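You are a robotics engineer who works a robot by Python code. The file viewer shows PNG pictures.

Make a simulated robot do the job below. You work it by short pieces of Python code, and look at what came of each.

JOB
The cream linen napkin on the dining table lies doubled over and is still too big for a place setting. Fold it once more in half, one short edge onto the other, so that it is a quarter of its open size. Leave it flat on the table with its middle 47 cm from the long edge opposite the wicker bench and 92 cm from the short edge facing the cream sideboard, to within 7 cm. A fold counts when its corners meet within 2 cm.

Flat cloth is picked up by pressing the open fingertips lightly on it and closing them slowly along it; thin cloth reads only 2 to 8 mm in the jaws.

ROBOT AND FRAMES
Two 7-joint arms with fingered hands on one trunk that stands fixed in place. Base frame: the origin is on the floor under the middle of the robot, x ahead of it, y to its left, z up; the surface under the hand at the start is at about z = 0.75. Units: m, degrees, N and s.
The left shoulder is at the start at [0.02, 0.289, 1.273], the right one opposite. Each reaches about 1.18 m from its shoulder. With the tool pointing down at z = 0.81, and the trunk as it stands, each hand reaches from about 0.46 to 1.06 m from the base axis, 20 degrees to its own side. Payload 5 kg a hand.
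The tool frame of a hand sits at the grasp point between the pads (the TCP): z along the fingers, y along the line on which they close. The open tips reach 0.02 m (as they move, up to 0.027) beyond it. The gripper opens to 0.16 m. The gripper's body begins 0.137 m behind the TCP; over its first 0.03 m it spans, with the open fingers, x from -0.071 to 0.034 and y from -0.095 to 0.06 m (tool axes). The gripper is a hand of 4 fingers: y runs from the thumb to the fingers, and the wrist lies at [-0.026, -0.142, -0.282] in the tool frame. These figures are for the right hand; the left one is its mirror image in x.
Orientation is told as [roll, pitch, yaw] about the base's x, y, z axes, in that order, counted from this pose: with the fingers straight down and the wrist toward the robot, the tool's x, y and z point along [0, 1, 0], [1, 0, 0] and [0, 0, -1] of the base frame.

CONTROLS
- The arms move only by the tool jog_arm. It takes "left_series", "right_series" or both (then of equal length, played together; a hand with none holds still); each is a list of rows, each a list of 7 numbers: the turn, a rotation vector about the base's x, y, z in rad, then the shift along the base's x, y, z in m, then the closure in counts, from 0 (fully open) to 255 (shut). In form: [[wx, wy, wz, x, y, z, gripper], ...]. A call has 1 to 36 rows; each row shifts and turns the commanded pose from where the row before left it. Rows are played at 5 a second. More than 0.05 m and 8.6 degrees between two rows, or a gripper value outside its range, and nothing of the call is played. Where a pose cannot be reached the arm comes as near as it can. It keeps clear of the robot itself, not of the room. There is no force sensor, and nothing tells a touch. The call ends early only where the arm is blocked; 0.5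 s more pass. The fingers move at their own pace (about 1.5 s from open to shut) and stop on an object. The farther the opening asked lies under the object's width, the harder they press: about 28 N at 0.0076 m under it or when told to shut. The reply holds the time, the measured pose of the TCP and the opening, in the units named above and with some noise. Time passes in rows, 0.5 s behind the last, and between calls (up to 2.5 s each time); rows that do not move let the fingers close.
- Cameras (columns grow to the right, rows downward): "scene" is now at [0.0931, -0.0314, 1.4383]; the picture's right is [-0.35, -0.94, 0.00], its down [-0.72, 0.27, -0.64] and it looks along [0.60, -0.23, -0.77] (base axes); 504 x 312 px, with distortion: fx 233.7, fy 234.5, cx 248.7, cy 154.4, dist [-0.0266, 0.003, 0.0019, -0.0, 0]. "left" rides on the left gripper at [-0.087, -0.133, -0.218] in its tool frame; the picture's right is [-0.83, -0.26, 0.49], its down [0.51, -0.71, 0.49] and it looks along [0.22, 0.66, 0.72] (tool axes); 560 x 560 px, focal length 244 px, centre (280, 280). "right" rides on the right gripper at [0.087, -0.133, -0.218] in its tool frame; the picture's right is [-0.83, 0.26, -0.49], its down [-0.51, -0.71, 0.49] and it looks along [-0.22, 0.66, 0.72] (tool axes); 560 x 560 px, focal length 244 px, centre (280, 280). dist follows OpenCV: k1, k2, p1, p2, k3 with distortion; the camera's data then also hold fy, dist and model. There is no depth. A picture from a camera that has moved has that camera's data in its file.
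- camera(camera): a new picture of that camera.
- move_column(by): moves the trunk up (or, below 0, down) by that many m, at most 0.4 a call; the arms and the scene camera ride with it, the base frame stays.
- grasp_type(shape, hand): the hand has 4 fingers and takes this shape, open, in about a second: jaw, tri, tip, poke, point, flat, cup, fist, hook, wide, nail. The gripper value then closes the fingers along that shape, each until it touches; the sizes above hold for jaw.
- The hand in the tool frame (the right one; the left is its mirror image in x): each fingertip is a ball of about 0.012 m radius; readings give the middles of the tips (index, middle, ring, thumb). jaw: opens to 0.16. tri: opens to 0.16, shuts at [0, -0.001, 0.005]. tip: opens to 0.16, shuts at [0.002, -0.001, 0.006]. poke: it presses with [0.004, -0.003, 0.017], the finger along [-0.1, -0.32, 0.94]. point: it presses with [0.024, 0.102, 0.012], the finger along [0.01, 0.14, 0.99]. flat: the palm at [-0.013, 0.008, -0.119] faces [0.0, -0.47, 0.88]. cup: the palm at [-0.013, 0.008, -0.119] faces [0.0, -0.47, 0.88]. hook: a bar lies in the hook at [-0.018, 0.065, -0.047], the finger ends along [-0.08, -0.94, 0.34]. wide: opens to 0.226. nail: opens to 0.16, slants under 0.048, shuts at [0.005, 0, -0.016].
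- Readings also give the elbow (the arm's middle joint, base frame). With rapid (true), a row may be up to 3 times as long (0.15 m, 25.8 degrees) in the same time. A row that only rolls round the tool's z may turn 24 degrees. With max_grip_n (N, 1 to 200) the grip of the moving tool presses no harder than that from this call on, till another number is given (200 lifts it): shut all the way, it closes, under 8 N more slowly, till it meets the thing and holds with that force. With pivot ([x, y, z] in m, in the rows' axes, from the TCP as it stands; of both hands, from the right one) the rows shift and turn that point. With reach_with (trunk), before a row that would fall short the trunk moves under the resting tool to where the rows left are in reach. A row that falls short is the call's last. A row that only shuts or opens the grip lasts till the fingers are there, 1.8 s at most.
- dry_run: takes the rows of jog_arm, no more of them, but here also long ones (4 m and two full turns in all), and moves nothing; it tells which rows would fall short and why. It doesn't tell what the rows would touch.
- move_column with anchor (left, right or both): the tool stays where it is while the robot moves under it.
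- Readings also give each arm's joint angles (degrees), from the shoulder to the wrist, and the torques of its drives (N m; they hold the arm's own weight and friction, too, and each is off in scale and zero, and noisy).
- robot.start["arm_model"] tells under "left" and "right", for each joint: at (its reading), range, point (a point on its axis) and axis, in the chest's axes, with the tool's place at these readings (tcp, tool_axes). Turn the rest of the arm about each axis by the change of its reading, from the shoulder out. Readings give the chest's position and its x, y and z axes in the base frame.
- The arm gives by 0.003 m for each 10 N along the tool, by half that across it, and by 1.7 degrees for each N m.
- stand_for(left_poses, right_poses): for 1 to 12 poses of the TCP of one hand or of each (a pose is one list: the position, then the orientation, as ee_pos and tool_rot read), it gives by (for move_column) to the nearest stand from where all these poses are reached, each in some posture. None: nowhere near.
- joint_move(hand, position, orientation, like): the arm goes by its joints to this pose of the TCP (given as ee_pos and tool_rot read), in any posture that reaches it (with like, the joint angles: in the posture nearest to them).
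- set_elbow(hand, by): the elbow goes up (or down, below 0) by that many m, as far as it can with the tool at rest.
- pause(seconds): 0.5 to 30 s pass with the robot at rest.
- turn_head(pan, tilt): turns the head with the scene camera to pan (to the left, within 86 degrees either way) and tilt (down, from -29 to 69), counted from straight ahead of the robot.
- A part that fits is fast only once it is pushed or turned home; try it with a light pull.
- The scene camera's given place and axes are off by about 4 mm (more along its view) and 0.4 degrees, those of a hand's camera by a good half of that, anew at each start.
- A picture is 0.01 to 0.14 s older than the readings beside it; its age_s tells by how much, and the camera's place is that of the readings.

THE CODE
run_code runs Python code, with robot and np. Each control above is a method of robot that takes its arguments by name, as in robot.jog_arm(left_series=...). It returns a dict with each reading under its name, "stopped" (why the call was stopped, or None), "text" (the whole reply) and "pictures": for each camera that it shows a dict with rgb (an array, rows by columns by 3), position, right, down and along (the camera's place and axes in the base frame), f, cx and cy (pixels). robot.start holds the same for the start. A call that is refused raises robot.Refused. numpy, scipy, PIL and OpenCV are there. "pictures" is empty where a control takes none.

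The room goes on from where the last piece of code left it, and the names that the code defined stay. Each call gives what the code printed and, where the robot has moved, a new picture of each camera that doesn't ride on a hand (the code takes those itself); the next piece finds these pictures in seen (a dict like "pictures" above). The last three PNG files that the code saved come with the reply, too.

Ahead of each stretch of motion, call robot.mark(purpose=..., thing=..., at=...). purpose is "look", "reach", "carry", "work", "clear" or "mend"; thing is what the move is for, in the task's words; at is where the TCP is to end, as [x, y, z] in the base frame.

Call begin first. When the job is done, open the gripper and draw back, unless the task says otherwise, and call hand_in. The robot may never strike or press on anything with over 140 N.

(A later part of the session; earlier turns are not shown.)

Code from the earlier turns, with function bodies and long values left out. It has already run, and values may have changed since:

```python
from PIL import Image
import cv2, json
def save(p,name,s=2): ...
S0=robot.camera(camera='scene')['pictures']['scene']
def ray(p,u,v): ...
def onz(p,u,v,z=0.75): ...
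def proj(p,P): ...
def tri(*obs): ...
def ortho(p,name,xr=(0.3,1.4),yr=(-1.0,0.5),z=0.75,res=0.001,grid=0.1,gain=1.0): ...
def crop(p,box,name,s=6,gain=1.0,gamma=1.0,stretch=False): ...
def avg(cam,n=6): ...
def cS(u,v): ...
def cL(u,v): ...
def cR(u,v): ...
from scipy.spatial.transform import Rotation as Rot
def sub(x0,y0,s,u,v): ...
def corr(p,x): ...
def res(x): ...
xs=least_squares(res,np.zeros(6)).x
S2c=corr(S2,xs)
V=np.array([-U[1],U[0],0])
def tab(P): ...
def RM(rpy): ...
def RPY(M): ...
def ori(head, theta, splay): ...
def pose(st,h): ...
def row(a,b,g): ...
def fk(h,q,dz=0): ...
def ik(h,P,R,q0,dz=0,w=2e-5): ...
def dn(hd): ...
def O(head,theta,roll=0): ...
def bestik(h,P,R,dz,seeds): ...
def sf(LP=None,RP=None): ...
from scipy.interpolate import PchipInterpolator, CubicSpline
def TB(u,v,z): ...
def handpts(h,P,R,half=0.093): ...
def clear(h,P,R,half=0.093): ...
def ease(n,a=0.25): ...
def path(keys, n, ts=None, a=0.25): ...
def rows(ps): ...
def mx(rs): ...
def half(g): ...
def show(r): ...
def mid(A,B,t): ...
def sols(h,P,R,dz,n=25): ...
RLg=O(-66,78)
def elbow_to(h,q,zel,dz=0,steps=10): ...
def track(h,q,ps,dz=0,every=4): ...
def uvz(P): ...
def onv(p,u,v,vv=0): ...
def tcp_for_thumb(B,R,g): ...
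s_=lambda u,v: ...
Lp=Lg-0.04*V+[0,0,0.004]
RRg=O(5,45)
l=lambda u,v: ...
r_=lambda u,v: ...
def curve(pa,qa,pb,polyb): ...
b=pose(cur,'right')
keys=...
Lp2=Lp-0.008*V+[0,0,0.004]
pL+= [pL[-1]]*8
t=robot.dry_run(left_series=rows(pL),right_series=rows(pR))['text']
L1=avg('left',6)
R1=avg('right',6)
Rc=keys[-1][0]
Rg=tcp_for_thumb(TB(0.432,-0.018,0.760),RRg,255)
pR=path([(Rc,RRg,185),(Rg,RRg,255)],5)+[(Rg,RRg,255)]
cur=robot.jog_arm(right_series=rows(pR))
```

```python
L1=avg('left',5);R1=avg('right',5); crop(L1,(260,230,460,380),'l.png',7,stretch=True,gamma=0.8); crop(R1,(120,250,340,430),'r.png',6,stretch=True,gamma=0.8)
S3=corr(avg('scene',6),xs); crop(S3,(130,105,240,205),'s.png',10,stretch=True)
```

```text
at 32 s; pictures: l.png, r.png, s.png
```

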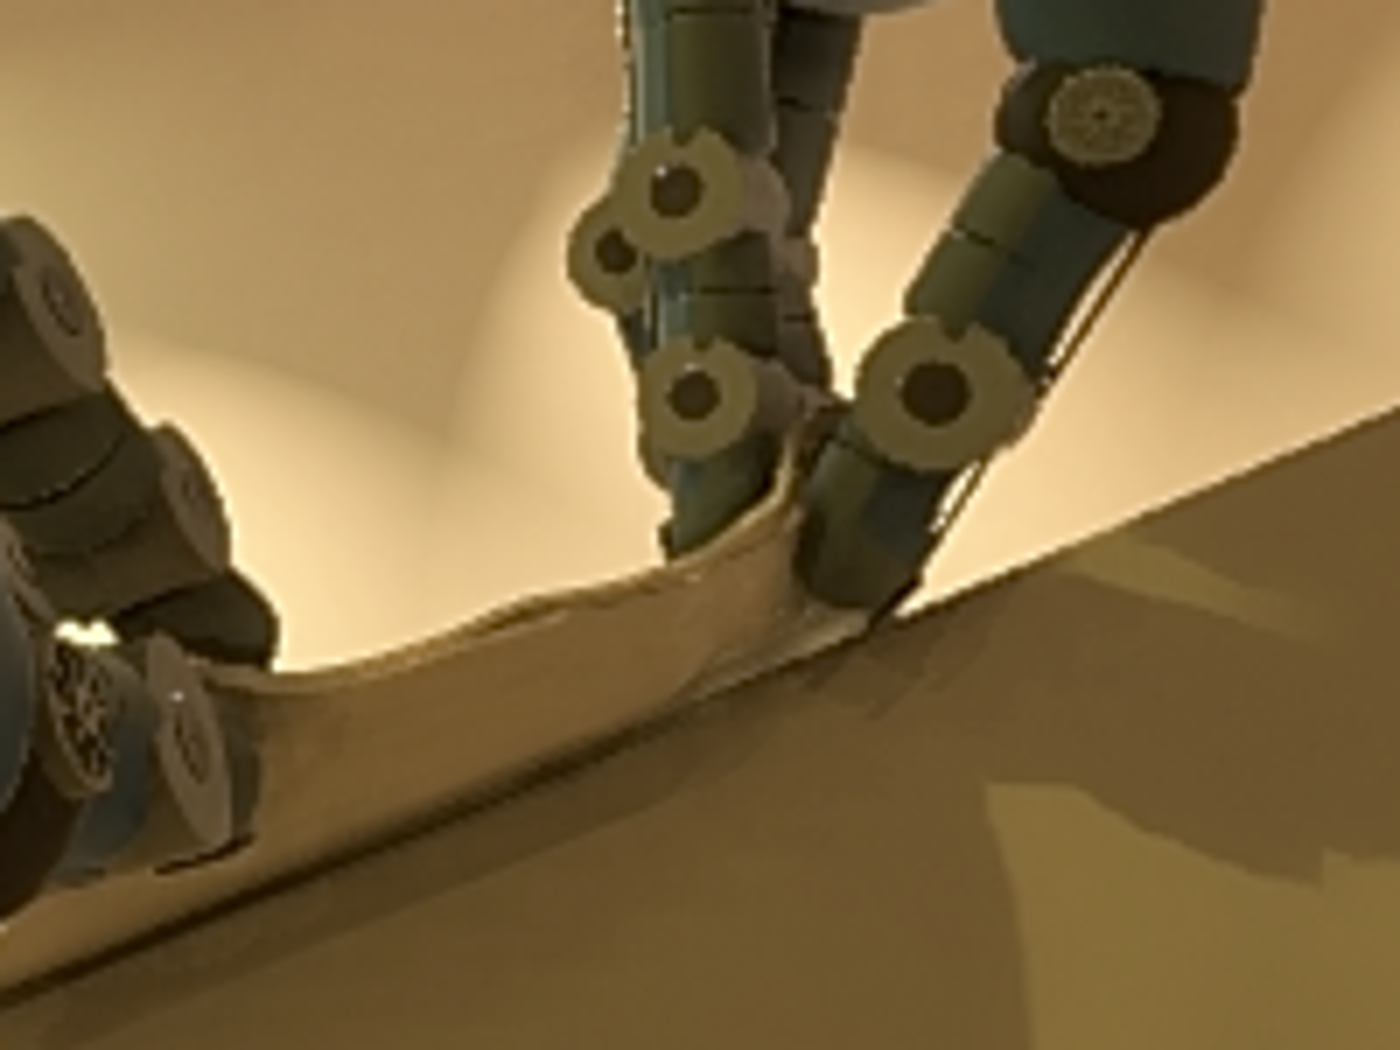

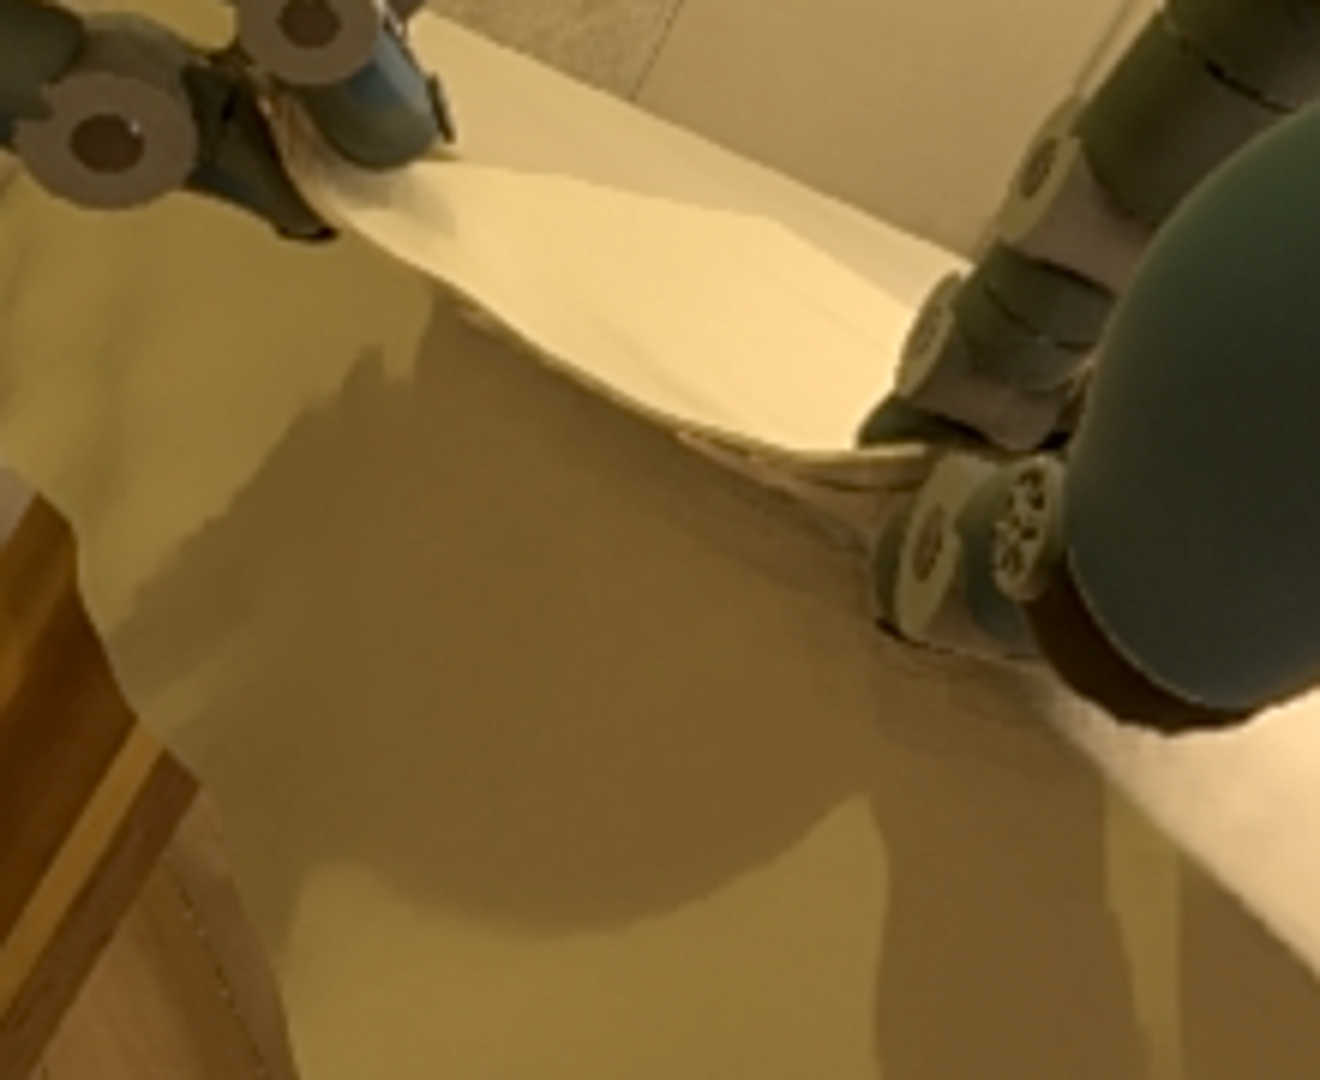

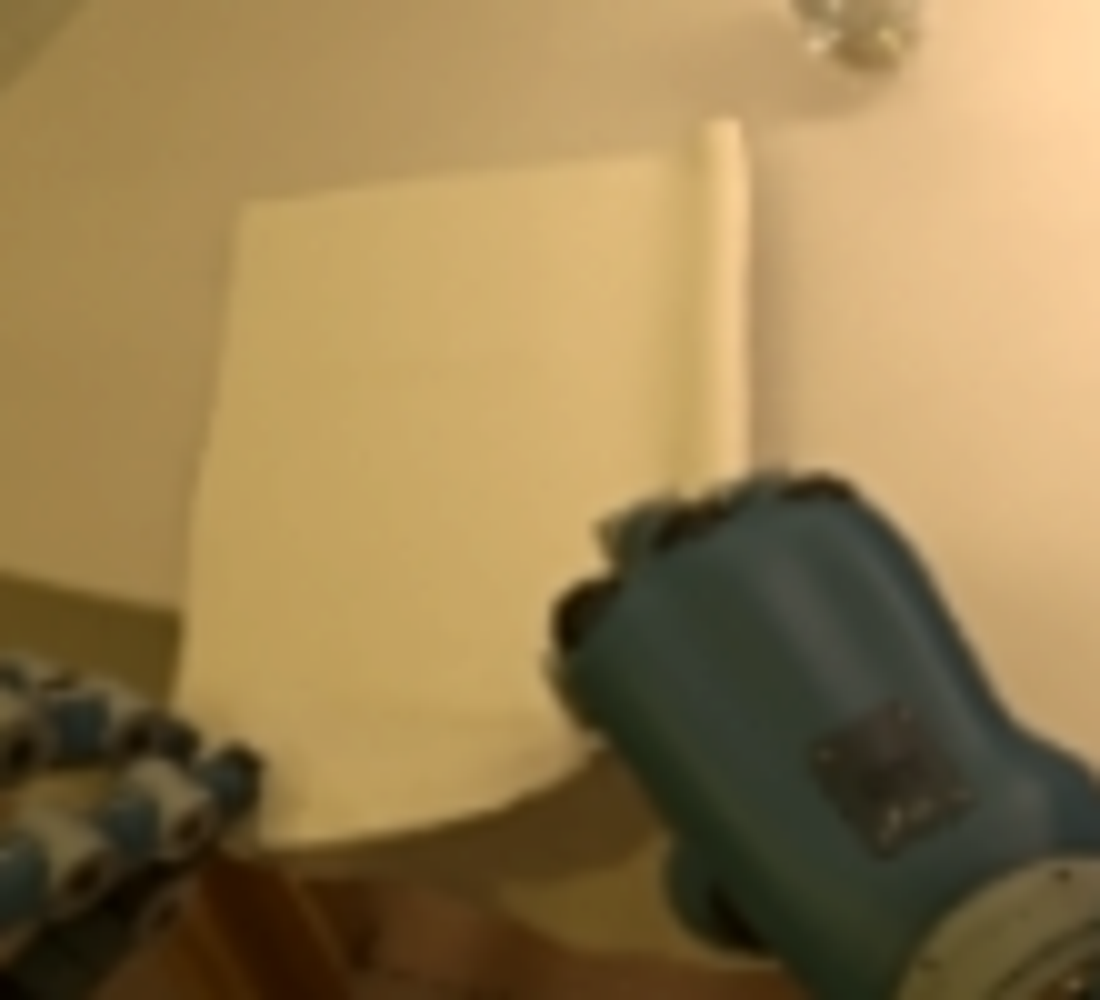

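```python
s_=lambda u,v: sub(130,105,10,u,v)
FL=onz(S3,*s_(243,203),0.753); F2=onz(S3,*s_(665,155),0.754); FR=onz(S3,*s_(742,122),0.767); E1=onz(S3,*s_(180,612),0.754); E2=onz(S3,*s_(748,470),0.762)
print(FL,F2,FR,E1,E2)
hdg=lambda v: np.degrees(np.arctan2(v[1],v[0]))
print('left edge',hdg(FL-E1),'right edge',hdg(FR-E2),'far edge normal',hdg(FL-F2)-90)
PIN={'left':np.array([-0.007,-0.001,0.0066]),'right':np.array([0.005,-0.003,0.0074])}
def pinch(st,h): P,R=pose(st,h); return P+R@PIN[h]
psi0=hdg(FL-E1); d,n=dn(-26)
for h in ('left','right'):
    p=pinch(cur,h); print(h,p,'to far',(FL-p)@d,(F2-p)@d,'from left edge',(FL-p)@n,'to right edge',(p-E2)@n)
print(np.linalg.norm(pinch(cur,'left')-pinch(cur,'right')), (FL-FR)@n)
l=lambda u,v: sub(260,230,7,u,v); r_=lambda u,v: sub(120,250,6,u,v)
E=curve(L1,[l(*q) for q in [(215,665),(300,678),(420,650),(560,595),(670,565),(760,510),(795,430)]],R1,np.array([r_(*q) for q in [(265,90),(310,190),(400,255),(470,305),(560,360),(680,425),(800,455),(930,452)]]))
print([(round((FL-e)@d,3),round((FL-e)@n,3)) for e in E])
```

```text
[ 0.93694731 -0.07723419  0.753     ] [ 0.8698468  -0.24552859  0.754     ] [ 0.85765126 -0.27887269  0.767     ] [0.72812972 0.00709602 0.754     ] [ 0.67619977 -0.19994416  0.762     ]
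left edge -21.99113734257672 right edge -23.508279680194423 far edge normal -21.737618927192443
left [0.62874705 0.01785138 0.76312598] to far 0.3186913305576263 0.3321572051466145 from left edge 0.049643754901308304 to right edge 0.17495143521476297
right [ 0.58527999 -0.11510761  0.76758097] to far 0.2994738828622535 0.3129397574512418 from left edge 0.1882012117140347 to right edge 0.036393978402036606
0.1399547284753316 0.215992588899827
[290. 325.] [ 0.2994 -0.094   0.7645] 0.0001
[302. 326.] [ 0.3106 -0.0904  0.7589] 0.0001
[320. 322.] [ 0.3302 -0.0838  0.7578] 0.0
[340. 315.] [ 0.3557 -0.0773  0.7594] 0.0
[355. 310.] [ 0.3782 -0.0648  0.7609] 0.0
[368. 302.] [ 0.4158 -0.0193  0.7775] 0.0
[373. 291.] [ 0.4028 -0.0802  0.7692] 0.0
[(np.float64(0.334), np.float64(0.049)), (np.float64(0.334), np.float64(0.061)), (np.float64(0.334), np.float64(0.082)), (np.float64(0.337), np.float64(0.108)), (np.float64(0.332), np.float64(0.133)), (np.float64(0.302), np.float64(0.184)), (np.float64(0.355), np.float64(0.151))]
at 32 s; pictures: none, as the robot has not moved
```

```python
def sim2d(wp,Leg=0.02,mu=0.7,Lc=0.32,ang=lambda t:-50,T=None):
    N=32; ds=Lc/N; m=ds; g=9.81; B=g*Leg**3; k=1000/ds; dt=1.2e-4
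    wp=np.array(wp,float); fx=PchipInterpolator(wp[:,0],wp[:,1:3]); T=wp[-1,0]
    X=np.stack([np.full(N+1,wp[0,1]+0.012),wp[0,2]-ds*np.arange(N+1)],1); Vv=np.zeros_like(X)
    ts=np.arange(0,T,dt); H=fx(ts); out=[]
    for i,t in enumerate(ts):
        a=np.radians(ang(t)); c=np.array([np.cos(a),np.sin(a)])
        X[0]=H[i]+(np.array([0.012,0])*max(0,1-t/0.3))
        Y=np.vstack([X[0]-ds*c,X])
        e=np.diff(Y,axis=0); ln=np.linalg.norm(e,axis=1); u=e/ln[:,None]
        f=(k*(ln-ds))[:,None]*u; F=np.zeros_like(Y); F[:-1]+=f; F[1:]-=f
        th=np.arctan2(u[:-1,0]*u[1:,1]-u[:-1,1]*u[1:,0],(u[:-1]*u[1:]).sum(1)); M=B*th/ds
        nr=np.stack([-u[:,1],u[:,0]],1)/ln[:,None]
        F[2:]-=M[:,None]*nr[1:]; F[1:-1]+=M[:,None]*(nr[1:]+nr[:-1]); F[:-2]-=M[:,None]*nr[:-1]
        F=F[1:]; F[:,1]-=m*g; Vv+=dt*(F/m-4*Vv); Vv[0]=0
        nz=X[:,1]+dt*Vv[:,1]; c_=nz<0; dv=np.where(c_,-nz/dt,0); Vv[:,1]+=dv
        Vv[:,0]-=np.sign(Vv[:,0])*np.minimum(np.abs(Vv[:,0]),mu*dv)
        X+=dt*Vv
        if i%2500==0: out.append(X.copy())
    out.append(X.copy()); return out
import time
def draw(list_out,name):
    im=np.full((420*((len(list_out)+2)//3),1260,3),255,'u1')
    for j,out in enumerate(list_out):
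        ox,oy=120+420*(j%3),400+420*(j//3)
        for i,X in enumerate(out):
            cv2.polylines(im,[np.int32(np.stack([ox+X[:,0]*1100,oy-X[:,1]*1100],1))],False,(int(255*i/len(out)),0,255-int(255*i/len(out))),1)
        cv2.line(im,(ox,oy),(ox,oy+15),(0,0,0))
    Image.fromarray(im).save(name)
res_=[]
t0=time.time()
for Leg in (0.018,0.026):
  for smax in (0.135,0.115,0.095):
    k_=smax/0.135
    wp=[(0,-0.005,0.335),(0.6,-0.005,0.335),(1.2,0.02,0.305),(2.2,0.085*k_**.5,0.235),(3.0,smax,0.175),(3.6,smax-0.012,0.15),(4.4,0.06*k_,0.115),(5.4,0.015,0.03),(5.8,0.015,0.03)]
    o=sim2d(wp,Leg); res_.append(o); print(Leg,smax,'end',np.round(o[-1][-1],3),'max',np.round(o[-1].max(0),3),'mean',round(o[-1][:,0].mean(),3),round(time.time()-t0))
draw(res_,'s.png')
```

```text
0.018 0.135 end [-0.004 -0.   ] max [0.136 0.03 ] mean 0.062 8
0.018 0.115 end [-0.004  0.   ] max [0.132 0.03 ] mean 0.057 16
0.018 0.095 end [-0.004  0.   ] max [0.125 0.03 ] mean 0.052 24
0.026 0.135 end [-0.001  0.   ] max [0.146 0.03 ] mean 0.073 31
0.026 0.115 end [-0.001  0.   ] max [0.144 0.03 ] mean 0.071 37
0.026 0.095 end [-0.001  0.   ] max [0.14 0.03] mean 0.067 43
at 32 s; pictures: s.png
```

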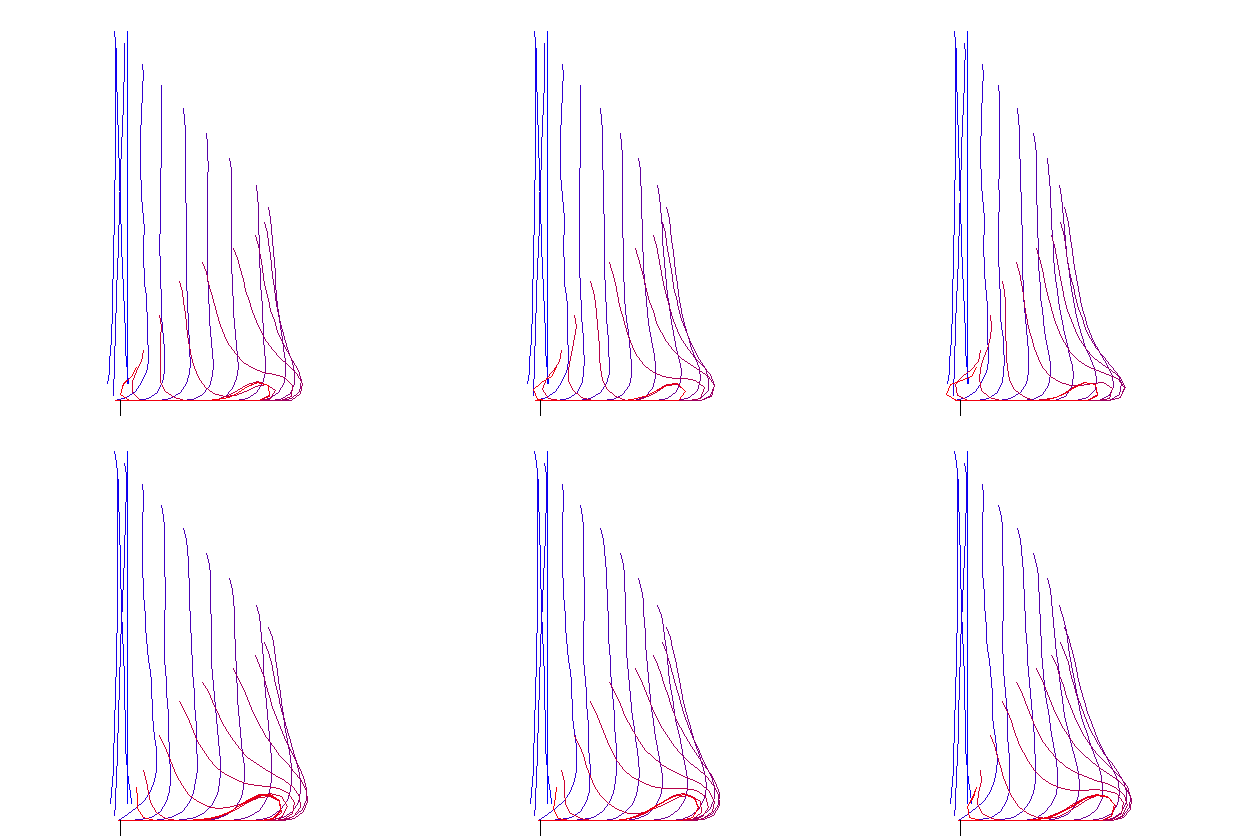

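```python
res_=[]
base=[(0,-0.005,0.335),(0.5,-0.005,0.335),(1.1,0.02,0.305),(2.0,0.09,0.23)]
P_={'A':[(2.8,0.135,0.17),(3.4,0.135,0.12),(4.1,0.075,0.095),(5.0,0.02,0.03),(5.3,0.02,0.03)],
    'B':[(2.8,0.15,0.165),(3.4,0.148,0.125),(4.1,0.08,0.11),(5.0,0.02,0.03),(5.3,0.02,0.03)],
    'C':[(2.8,0.15,0.165),(3.4,0.15,0.095),(4.1,0.08,0.09),(5.0,0.02,0.03),(5.3,0.02,0.03)]}
for Leg in (0.018,0.026):
  for k_,w in P_.items():
    o=sim2d(base+w,Leg,ang=lambda t:np.interp(t,[0,2.8,5],[-55,-45,-35])); res_.append(o); print(Leg,k_,'end',np.round(o[-1][-1],3),'max',np.round(o[-1].max(0),3),'mean',round(o[-1][:,0].mean(),3),'maxall',round(max(x[:,0].max() for x in o),3))
draw(res_,'s.png')
```

```text
0.018 A end [-0.005 -0.   ] max [0.152 0.03 ] mean 0.075 maxall 0.189
0.018 B end [-0.005 -0.   ] max [0.146 0.03 ] mean 0.071 maxall 0.189
0.018 C end [-0.005 -0.   ] max [0.153 0.03 ] mean 0.076 maxall 0.203
0.026 A end [-0.002  0.   ] max [0.155 0.03 ] mean 0.081 maxall 0.191
0.026 B end [-0.002 -0.   ] max [0.154 0.03 ] mean 0.08 maxall 0.192
0.026 C end [-0.002 -0.   ] max [0.155 0.03 ] mean 0.081 maxall 0.207
at 32 s; pictures: s.png
```

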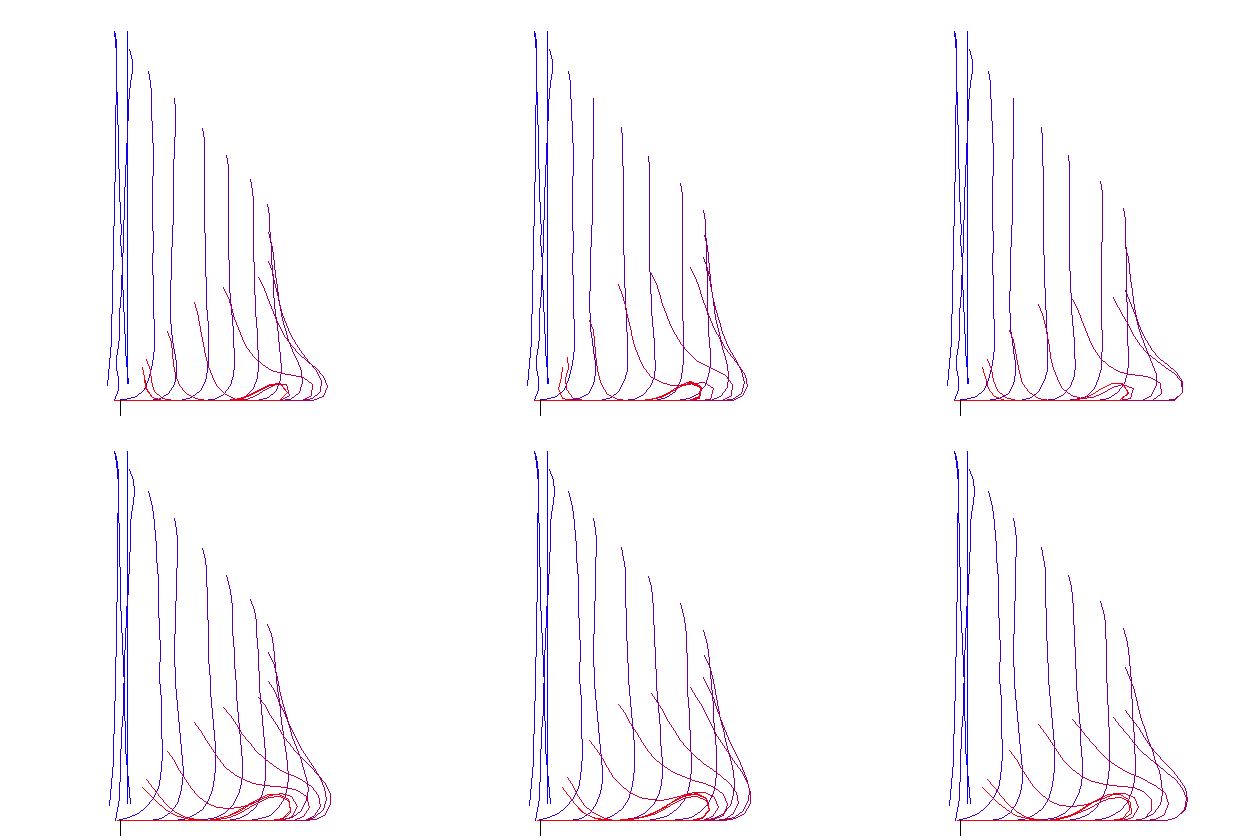

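```python
ZT=0.751
PSI0=-22; d0,n0=dn(PSI0); WW=0.138
def Rz(a): return Rot.from_euler('z',a,degrees=True).as_matrix()
def hands(M,psi,bl,gl,br,cang,yl=0,w=WW,dl=0.006):
    d,n=dn(psi); c=np.cos(np.radians(cang))*d+np.array([0,0,np.sin(np.radians(cang))])
    RL=Rz(psi-PSI0+yl)@Rot.from_rotvec(n0*np.radians(bl)).as_matrix()@O(-66.5,78-gl)
    RR=Rz(psi-PSI0)@Rot.from_rotvec(n0*np.radians(br)).as_matrix()@O(5,45)
    return (M+w/2*n-dl/2*c-RL@PIN['left'],RL,255),(M-w/2*n+dl/2*c-RR@PIN['right'],RR,255)
def both(K,n,ts=None,a=0.2):
    K=np.array(K,float); ts=np.linspace(0,1,len(K)) if ts is None else np.array(ts,float)/ts[-1]
    f=PchipInterpolator(ts,K); o=[hands(k[:3],*k[3:]) for k in f(np.clip(ease(n,a),0,1))]
    return [x[0] for x in o],[x[1] for x in o]
PSI=2; d,n=dn(PSI); Q=np.array([0.718,-0.553,ZT]); QM=Q+0.011*n
def at(s,h): return list(QM+s*d+[0,0,h])
M0=(pinch(cur,'left')+pinch(cur,'right'))/2
K1=[list(M0)+[-22,0,0,0,0,0],[0.645,-0.075,0.89,-21,10,4,8,-35,0],[0.70,-0.16,1.05,-16,24,10,15,-75,0],[0.712,-0.33,1.105,-7,28,12,15,-90,0],at(-0.005,0.345)+[PSI,28,12,15,-90,0]]
pL,pR=both(K1,30,ts=[0,0.13,0.32,0.52,0.76])
print(np.round(pL[0][0]-pose(cur,'left')[0],4),np.round(pR[0][0]-pose(cur,'right')[0],4),mx(rows(pL)),mx(rows(pR)))
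print(robot.dry_run(left_series=rows(pL),right_series=rows(pR))['text'].split('\n')[0][:300])
qL=track('left',np.array(cur['left_joint angles']),pL,every=6); qR=track('right',np.array(cur['right_joint angles']),pR,every=6)
K2=[K1[-1],at(0.02,0.305)+[PSI,27,12,14,-90,0],at(0.09,0.23)+[PSI,22,12,10,-90,-2],at(0.13,0.172)+[PSI,18,12,8,-85,-4],at(0.13,0.118)+[PSI,18,13,5,-70,-4],at(0.088,0.08)+[PSI,19,15,2,-50,-2],at(0.045,0.04)+[PSI,20,17,0,-20,0],at(0.02,0.028)+[PSI,20,17,0,0,0]]
p2L,p2R=both(K2,28)
for DZ in (-0.2,):
    q=qL.copy(); q2=qR.copy()
    for z in np.linspace(0,DZ,8): q,e=ik('left',*pL[-1][:2],q,z); q2,e2=ik('right',*pR[-1][:2],q2,z)
    print(DZ,e,e2); track('left',q,p2L,DZ); track('right',q2,p2R,DZ,every=7)
print([tuple(map(float,clear('left',p,R,0.013))) for p,R,g in p2L[12::2]]); print([tuple(map(float,clear('right',p,R,0.013))) for p,R,g in p2R[20::2]])
```

```text
[ 0.0014 -0.0014  0.0022] [-0.0013  0.0014 -0.0022] (np.float64(3.6), np.float64(0.034)) (np.float64(1.7), np.float64(0.034))
every row is in reach
    0 [ 66  16  28  59 -92  96   7] 0.0 elbow [0.4  0.4  1.07] v -0.51
    6 [ 86  21  26  83 -87  82   7] 0.0 elbow [0.44 0.43 1.21] v -0.51
    12 [113  18  27 100 -70  53  18] 0.0 elbow [0.43 0.41 1.42] v -0.5
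    18 [122   3  34 100 -39  43  12] 0.0 elbow [0.41 0.29 1.49] v -0.43
    24 [124 -19  37  88  -8  44   3] 0.0 elbow [0.38 0.13 1.48] v -0.33
    30 [114 -23  48  75   6  42 -20] 0.0 elbow [0.4  0.09 1.42] v -0.3
    0 [ 84  11  25 119 -14 110 -32] 0.0 elbow [ 0.46 -0.36  1.2 ] v 0.07
    6 [102  19  26 131  -9  96 -32] 0.0 elbow [ 0.44 -0.42  1.33] v 0.1
    12 [136  35  19 134  -4  55 -34] 0.0 elbow [ 0.3  -0.54  1.52] v 0.09
    18 [156  57   5 122 -20  19 -38] 0.0 elbow [ 0.15 -0.66  1.49] v 0.07
    24 [160  79  10 100 -28 -18 -51] 0.0 elbow [ 0.08 -0.73  1.35] v 0.07
    30 [145  80  24  83 -14 -35 -69] 0.0 elbow [ 0.1  -0.73  1.33] v 0.08
-0.2 1.7869482077818108e-06 6.234762021231504e-07
    0 [133 -20  53  74  25  29 -28] 0.0 elbow [0.34 0.11 1.34] v -0.35
    4 [130 -20  53  74  22  30 -28] 0.0 elbow [0.35 0.11 1.32] v -0.34
    8 [116 -20  51  64   5  30 -25] 0.0 elbow [0.4  0.11 1.23] v -0.31
    12 [ 99 -21  53  48 -21  25 -18] 0.0 elbow [0.43 0.11 1.12] v -0.28
    16 [ 93 -22  53  44 -27  26 -16] 0.0 elbow [0.43 0.1  1.07] v -0.28
    20 [ 95 -21  50  57 -13  35 -26] 0.0 elbow [0.43 0.1  1.09] v -0.28
    24 [ 95 -22  49  63  -8  41 -28] 0.0 elbow [0.43 0.1  1.09] v -0.28
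    28 [ 96 -22  49  65  -8  43 -29] 0.0 elbow [0.43 0.1  1.09] v -0.28
    0 [163  71  20  77 -20 -45 -51] 0.0 elbow [ 0.1  -0.71  1.21] v 0.06
    7 [146  71  29  74 -11 -40 -63] 0.0 elbow [ 0.14 -0.7   1.19] v 0.09
    14 [110  66  50  62  14 -37 -93] 0.0 elbow [ 0.22 -0.69  1.12] v 0.14
    21 [  95   76   60   73   28  -36 -118] 0.0 elbow [ 0.16 -0.72  1.07] v 0.11
    28 [  93   81   61   78   30  -36 -124] 0.0 elbow [ 0.12 -0.72  1.06] v 0.09
[(0.156, 4.0, 0.071), (0.122, 4.0, 0.044), (0.093, 3.0, 0.031), (0.07, 3.0, 0.034), (0.045, 3.0, 0.031), (0.02, 3.0, 0.043), (0.01, 3.0, 0.057), (0.006, 3.0, 0.064), (0.005, 3.0, 0.067)]
[(0.045, 3.0, 0.207), (0.021, 3.0, 0.217), (0.012, 3.0, 0.224), (0.009, 3.0, 0.228), (0.009, 3.0, 0.23)]
at 34 s; pictures: scene
```

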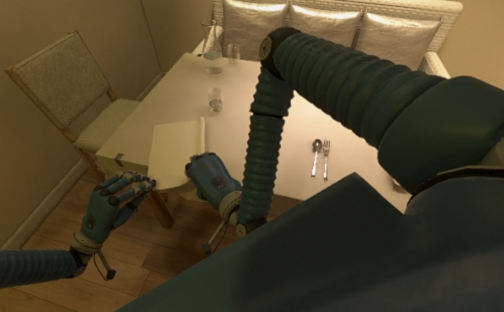

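```python
save(L1,'l.png')
P=np.array([0.6451,0.0517,0.7375]);R=RM([-0.5,-78.3,-65.8])
old=dict(position=P+R@np.array([-0.087,-0.133,-0.218]),right=R@np.array([-0.83,-0.26,0.49]),down=R@np.array([0.51,-0.71,0.49]),along=R@np.array([0.22,0.66,0.72]),f=244,cx=280,cy=280)
o,dd=ray(old,685/2,365/2); _,d1=ray(old,603/2,365/2); _,d2=ray(old,766/2,365/2)
cen=TB(0.745,0.425,0); t=((cen-o)[:2]@dd[:2])/(dd[:2]@dd[:2]); print(cen,o+t*dd,t*np.arccos(d1@d2)/2)
o,dd=ray(old,557/2,212/2); t=((cen-o)[:2]@dd[:2])/(dd[:2]@dd[:2]); print(o+t*dd)
```

```text
[ 0.66306277 -0.65767927  0.        ] [ 0.63113041 -0.66344364  1.44660177] 0.17638222678967727
[ 0.64022339 -0.66203968  2.24999665]
at 34 s; pictures: l.png
```

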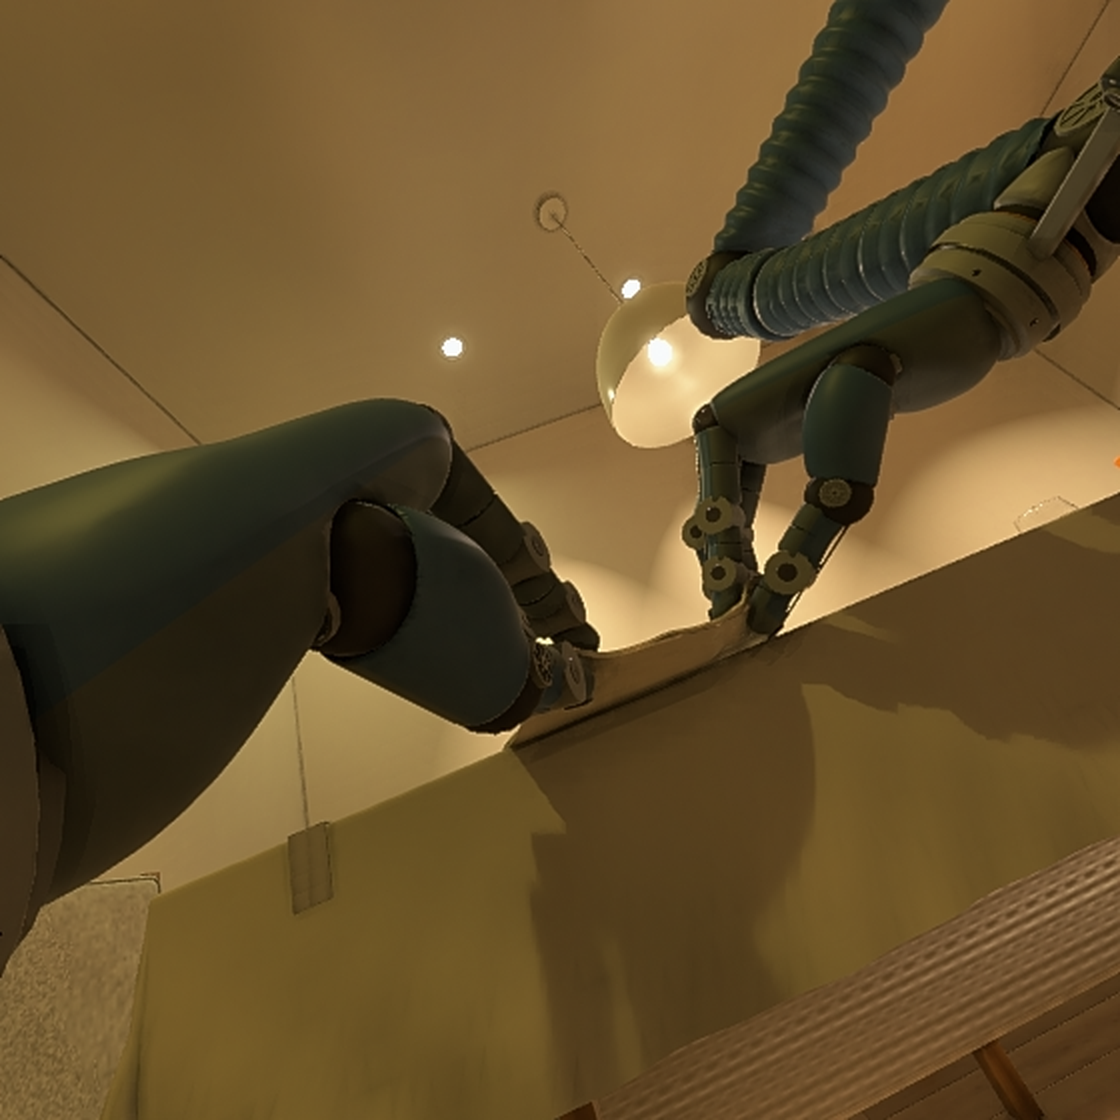

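```python
rim=[(617,425),(640,446),(613,398),(630,362),(660,335),(685,320),(757,365),(690,441),(665,448)]
for z in (1.3,1.35,1.4,1.45,1.5):
    X=np.array([onz(L1,u/2,v/2,z)[:2] for u,v in rim]); A=np.c_[2*X,np.ones(len(X))]; s=np.linalg.lstsq(A,(X**2).sum(1),rcond=None)[0]
    print(z,np.round(s[:2],3),round(np.sqrt(s[2]+s[:2]@s[:2]),3),np.round(tab(np.array([*s[:2],0])),3))
K1=[list(M0)+[-22,0,0,0,0,0],[0.645,-0.075,0.89,-21,10,4,8,-35,0],[0.70,-0.16,1.05,-16,24,10,14,-75,0],[0.712,-0.33,1.10,-7,28,12,10,-90,0],at(-0.005,0.345)+[PSI,28,12,8,-90,0]]
pL,pR=both(K1,30,ts=[0,0.13,0.32,0.52,0.76])
q=np.array(cur['right_joint angles'])
for i,(p,R,g) in enumerate(pR):
    q,e=ik('right',p,R,q); J=fk('right',q)[0]
    pts=np.vstack([np.linspace(J[3],J[5],8),np.linspace(J[5],p+R@np.array([-0.02,0.02,-0.11]),5)])
    dr=np.maximum(0,np.linalg.norm(pts[:,:2]-[0.65,-0.66],axis=1)-0.19); dz=np.maximum(0,1.40-pts[:,2])
    if i%3==0: print(i,round(np.hypot(dr,dz).min()-0.06,3),np.round(J[5],2))
```

```text
1.3 [ 0.619 -0.555] 0.152 [0.704 0.321]
1.35 [ 0.632 -0.616] 0.164 [0.738 0.374]
1.4 [ 0.645 -0.678] 0.176 [0.772 0.427]
1.45 [ 0.659 -0.74 ] 0.188 [0.806 0.48 ]
1.5 [ 0.672 -0.802] 0.201 [0.84  0.534]
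0 0.202 [ 0.28 -0.17  0.87]
3 0.16 [ 0.3  -0.18  0.91]
6 0.082 [ 0.33 -0.2   1.  ]
9 0.068 [ 0.37 -0.24  1.11]
12 0.117 [ 0.41 -0.3   1.19]
15 0.113 [ 0.43 -0.38  1.23]
18 0.094 [ 0.45 -0.48  1.25]
21 0.091 [ 0.46 -0.58  1.24]
24 0.101 [ 0.47 -0.68  1.24]
27 0.105 [ 0.48 -0.75  1.24]
30 0.107 [ 0.48 -0.78  1.23]
at 34 s; pictures: none, as the robot has not moved
```

```python
def go(pL,pR,purpose,thing):
    global cur
    pL=[(*pose(cur,'left'),pL[0][2])]+list(pL[1:]); pR=[(*pose(cur,'right'),pR[0][2])]+list(pR[1:])
    t=robot.dry_run(left_series=rows(pL),right_series=rows(pR))['text']; print(t.split('\n')[0][:400])
    if t.startswith('every row'):
        robot.mark(purpose=purpose,thing=thing,at=[float(x) for x in pR[-1][0]])
        cur=robot.jog_arm(left_series=rows(pL),right_series=rows(pR)); show(cur)
        print('err',np.round(pose(cur,'left')[0]-pL[-1][0],4),np.round(pose(cur,'right')[0]-pR[-1][0],4),'pinch dist',round(np.linalg.norm(pinch(cur,'left')-pinch(cur,'right')),4),'chest',cur['chest position'])
        return True
def pics():
    global L1,R1,S3
    L1=robot.camera(camera='left')['pictures']['left'];R1=robot.camera(camera='right')['pictures']['right'];S3=corr(robot.camera(camera='scene')['pictures']['scene'],xs)
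    save(L1,'l.png');save(R1,'r.png');save(S3,'s.png',3)
go(pL,pR,'carry','napkin, hanging from its two near corners'); pics()
```

```text
every row is in reach
t 44.2 stopped None
left [ 0.7111 -0.4649  1.1022] [-26.5, -41.9, -20.6] open 0.0 elbow [0.4231, 0.1332, 1.3872] q [108.2, -16.5, 58.1, 78.5, 4.7, 44.5, -33.2]
   tips uvz [[0.5864, 0.3354, 1.1071], [0.5576, 0.3264, 1.0946], [0.528, 0.3204, 1.0882], [0.5806, 0.3176, 1.092]]
right [ 0.7185 -0.6197  1.0984] [4.7, -37.9, 25.9] open 0.0 elbow [0.0652, -0.7343, 1.2897] q [148.8, 86.9, 24.0, 87.3, -13.9, -31.5, -75.8]
   tips uvz [[0.6644, 0.4298, 1.0976], [0.6762, 0.4571, 1.0958], [0.688, 0.4842, 1.0971], [0.686, 0.4355, 1.0862]]
err [-0.0013 -0.0007  0.0004] [ 0.0027 -0.0027 -0.002 ] pinch dist 0.1405 chest [0.0096, -0.0079, 1.2724]
at 45 s; pictures: scene, l.png, r.png, s.png
```

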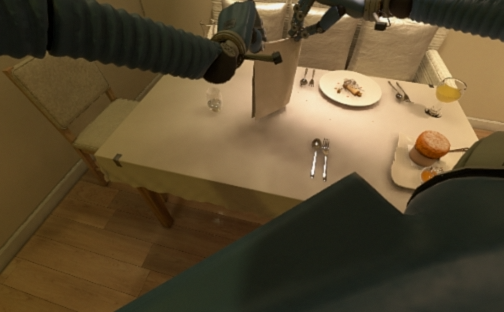

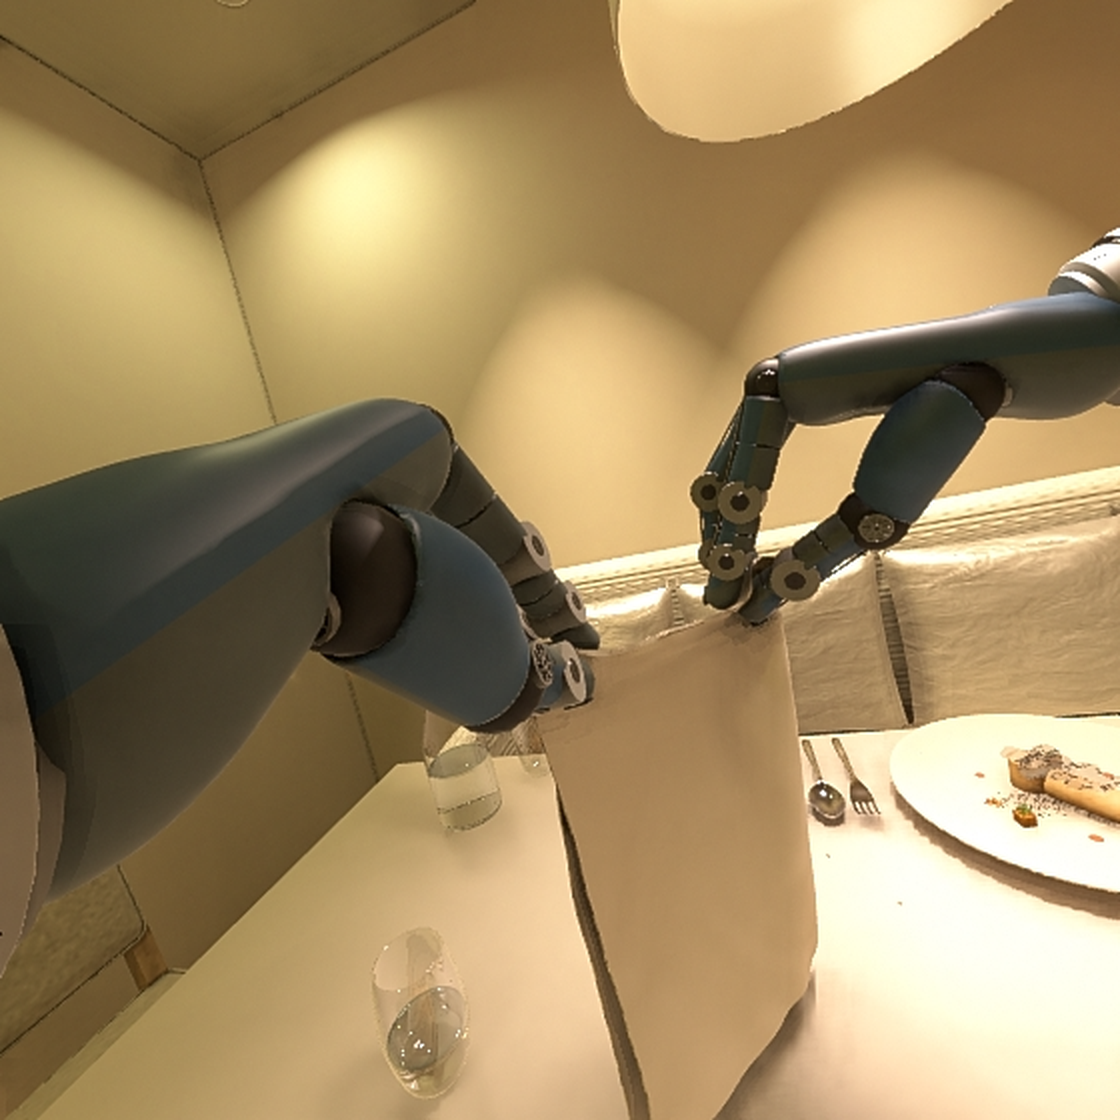

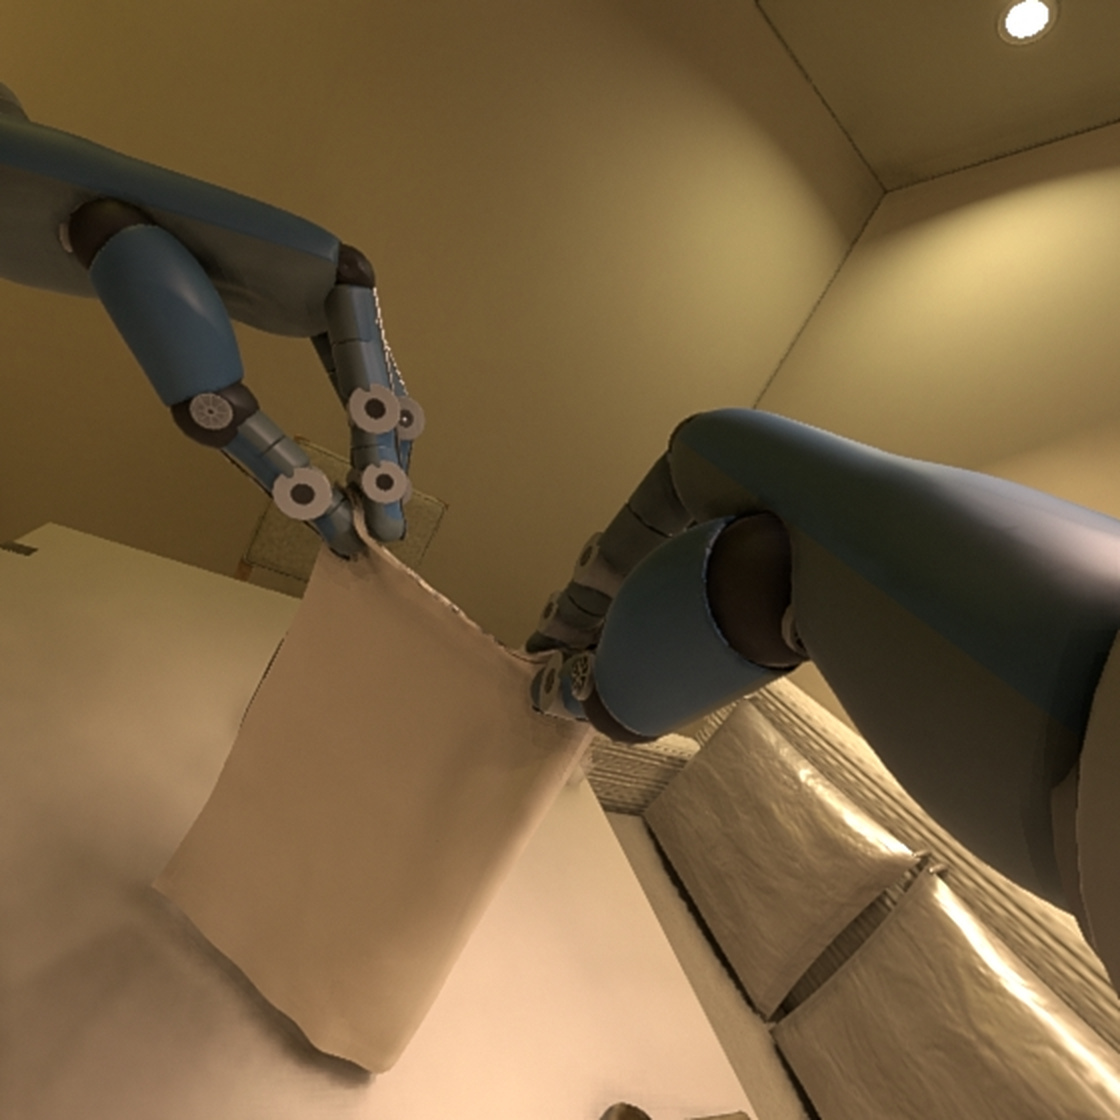

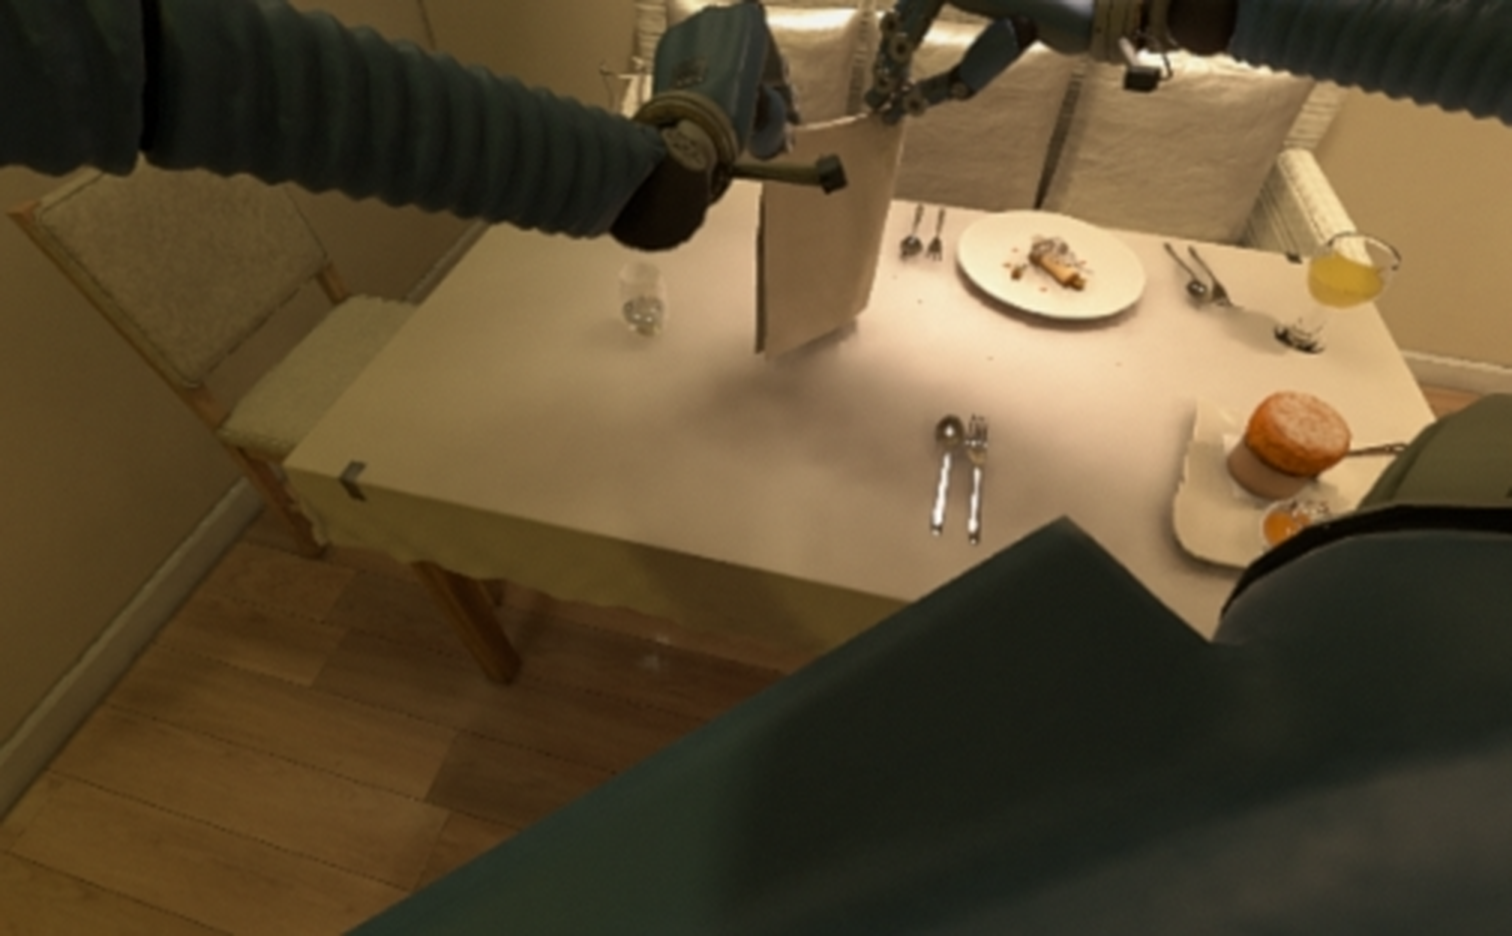

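```python
L1=avg('left',3);R1=avg('right',3);S3=corr(avg('scene',4),xs)
crop(S3,(240,70,310,130),'s.png',16,stretch=True); crop(R1,(60,400,230,550),'r.png',7,stretch=True)
K2=[K1[-1],at(0.02,0.305)+[PSI,27,12,8,-90,0],at(0.09,0.23)+[PSI,22,12,8,-90,-2],at(0.13,0.172)+[PSI,18,12,6,-85,-4],at(0.13,0.118)+[PSI,18,13,4,-70,-4],at(0.088,0.08)+[PSI,19,15,2,-50,-2],at(0.045,0.04)+[PSI,20,17,0,-20,0],at(0.02,0.028)+[PSI,20,17,0,0,0]]
p2L,p2R=both(K2,28)
print(robot.dry_run(left_series=rows(p2L),right_series=rows(p2R))['text'].split('\n')[0][:400])
for DZ in (-0.12,-0.16,-0.2):
    q=np.array(cur['left_joint angles']); E_=[];J4=[]
    for z in np.linspace(0,DZ,6): q,e=ik('left',*p2L[0][:2],q,z)
    for p,R,g in p2L: q,e=ik('left',p,R,q,DZ); E_.append(e); J4.append(q[3])
    print(DZ,round(max(E_),4),round(min(J4)))
print('soufflé',tri((S2c,*sub(0,0,3,1297,420)),(corr(S0,xs),*sub(0,0,3,1456,497))))
```

```text
left hand would fall short: row 13, 14, 15, 16 (row 13: joint 2 at its end (1 is at the shoulder); short by 0.016 m and 0.0 degrees; another posture of the arm reaches the last pose; with reach_with the robot looks for a place from which the rows are in reach)
-0.12 0.0 35
-0.16 0.0 40
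-0.2 0.0 44
soufflé (array([ 0.21059675, -0.75051436,  0.94878016]), [np.float64(0.00048233884669773825), np.float64(0.0004823388466978644)])
at 45 s; pictures: scene, s.png, r.png
```

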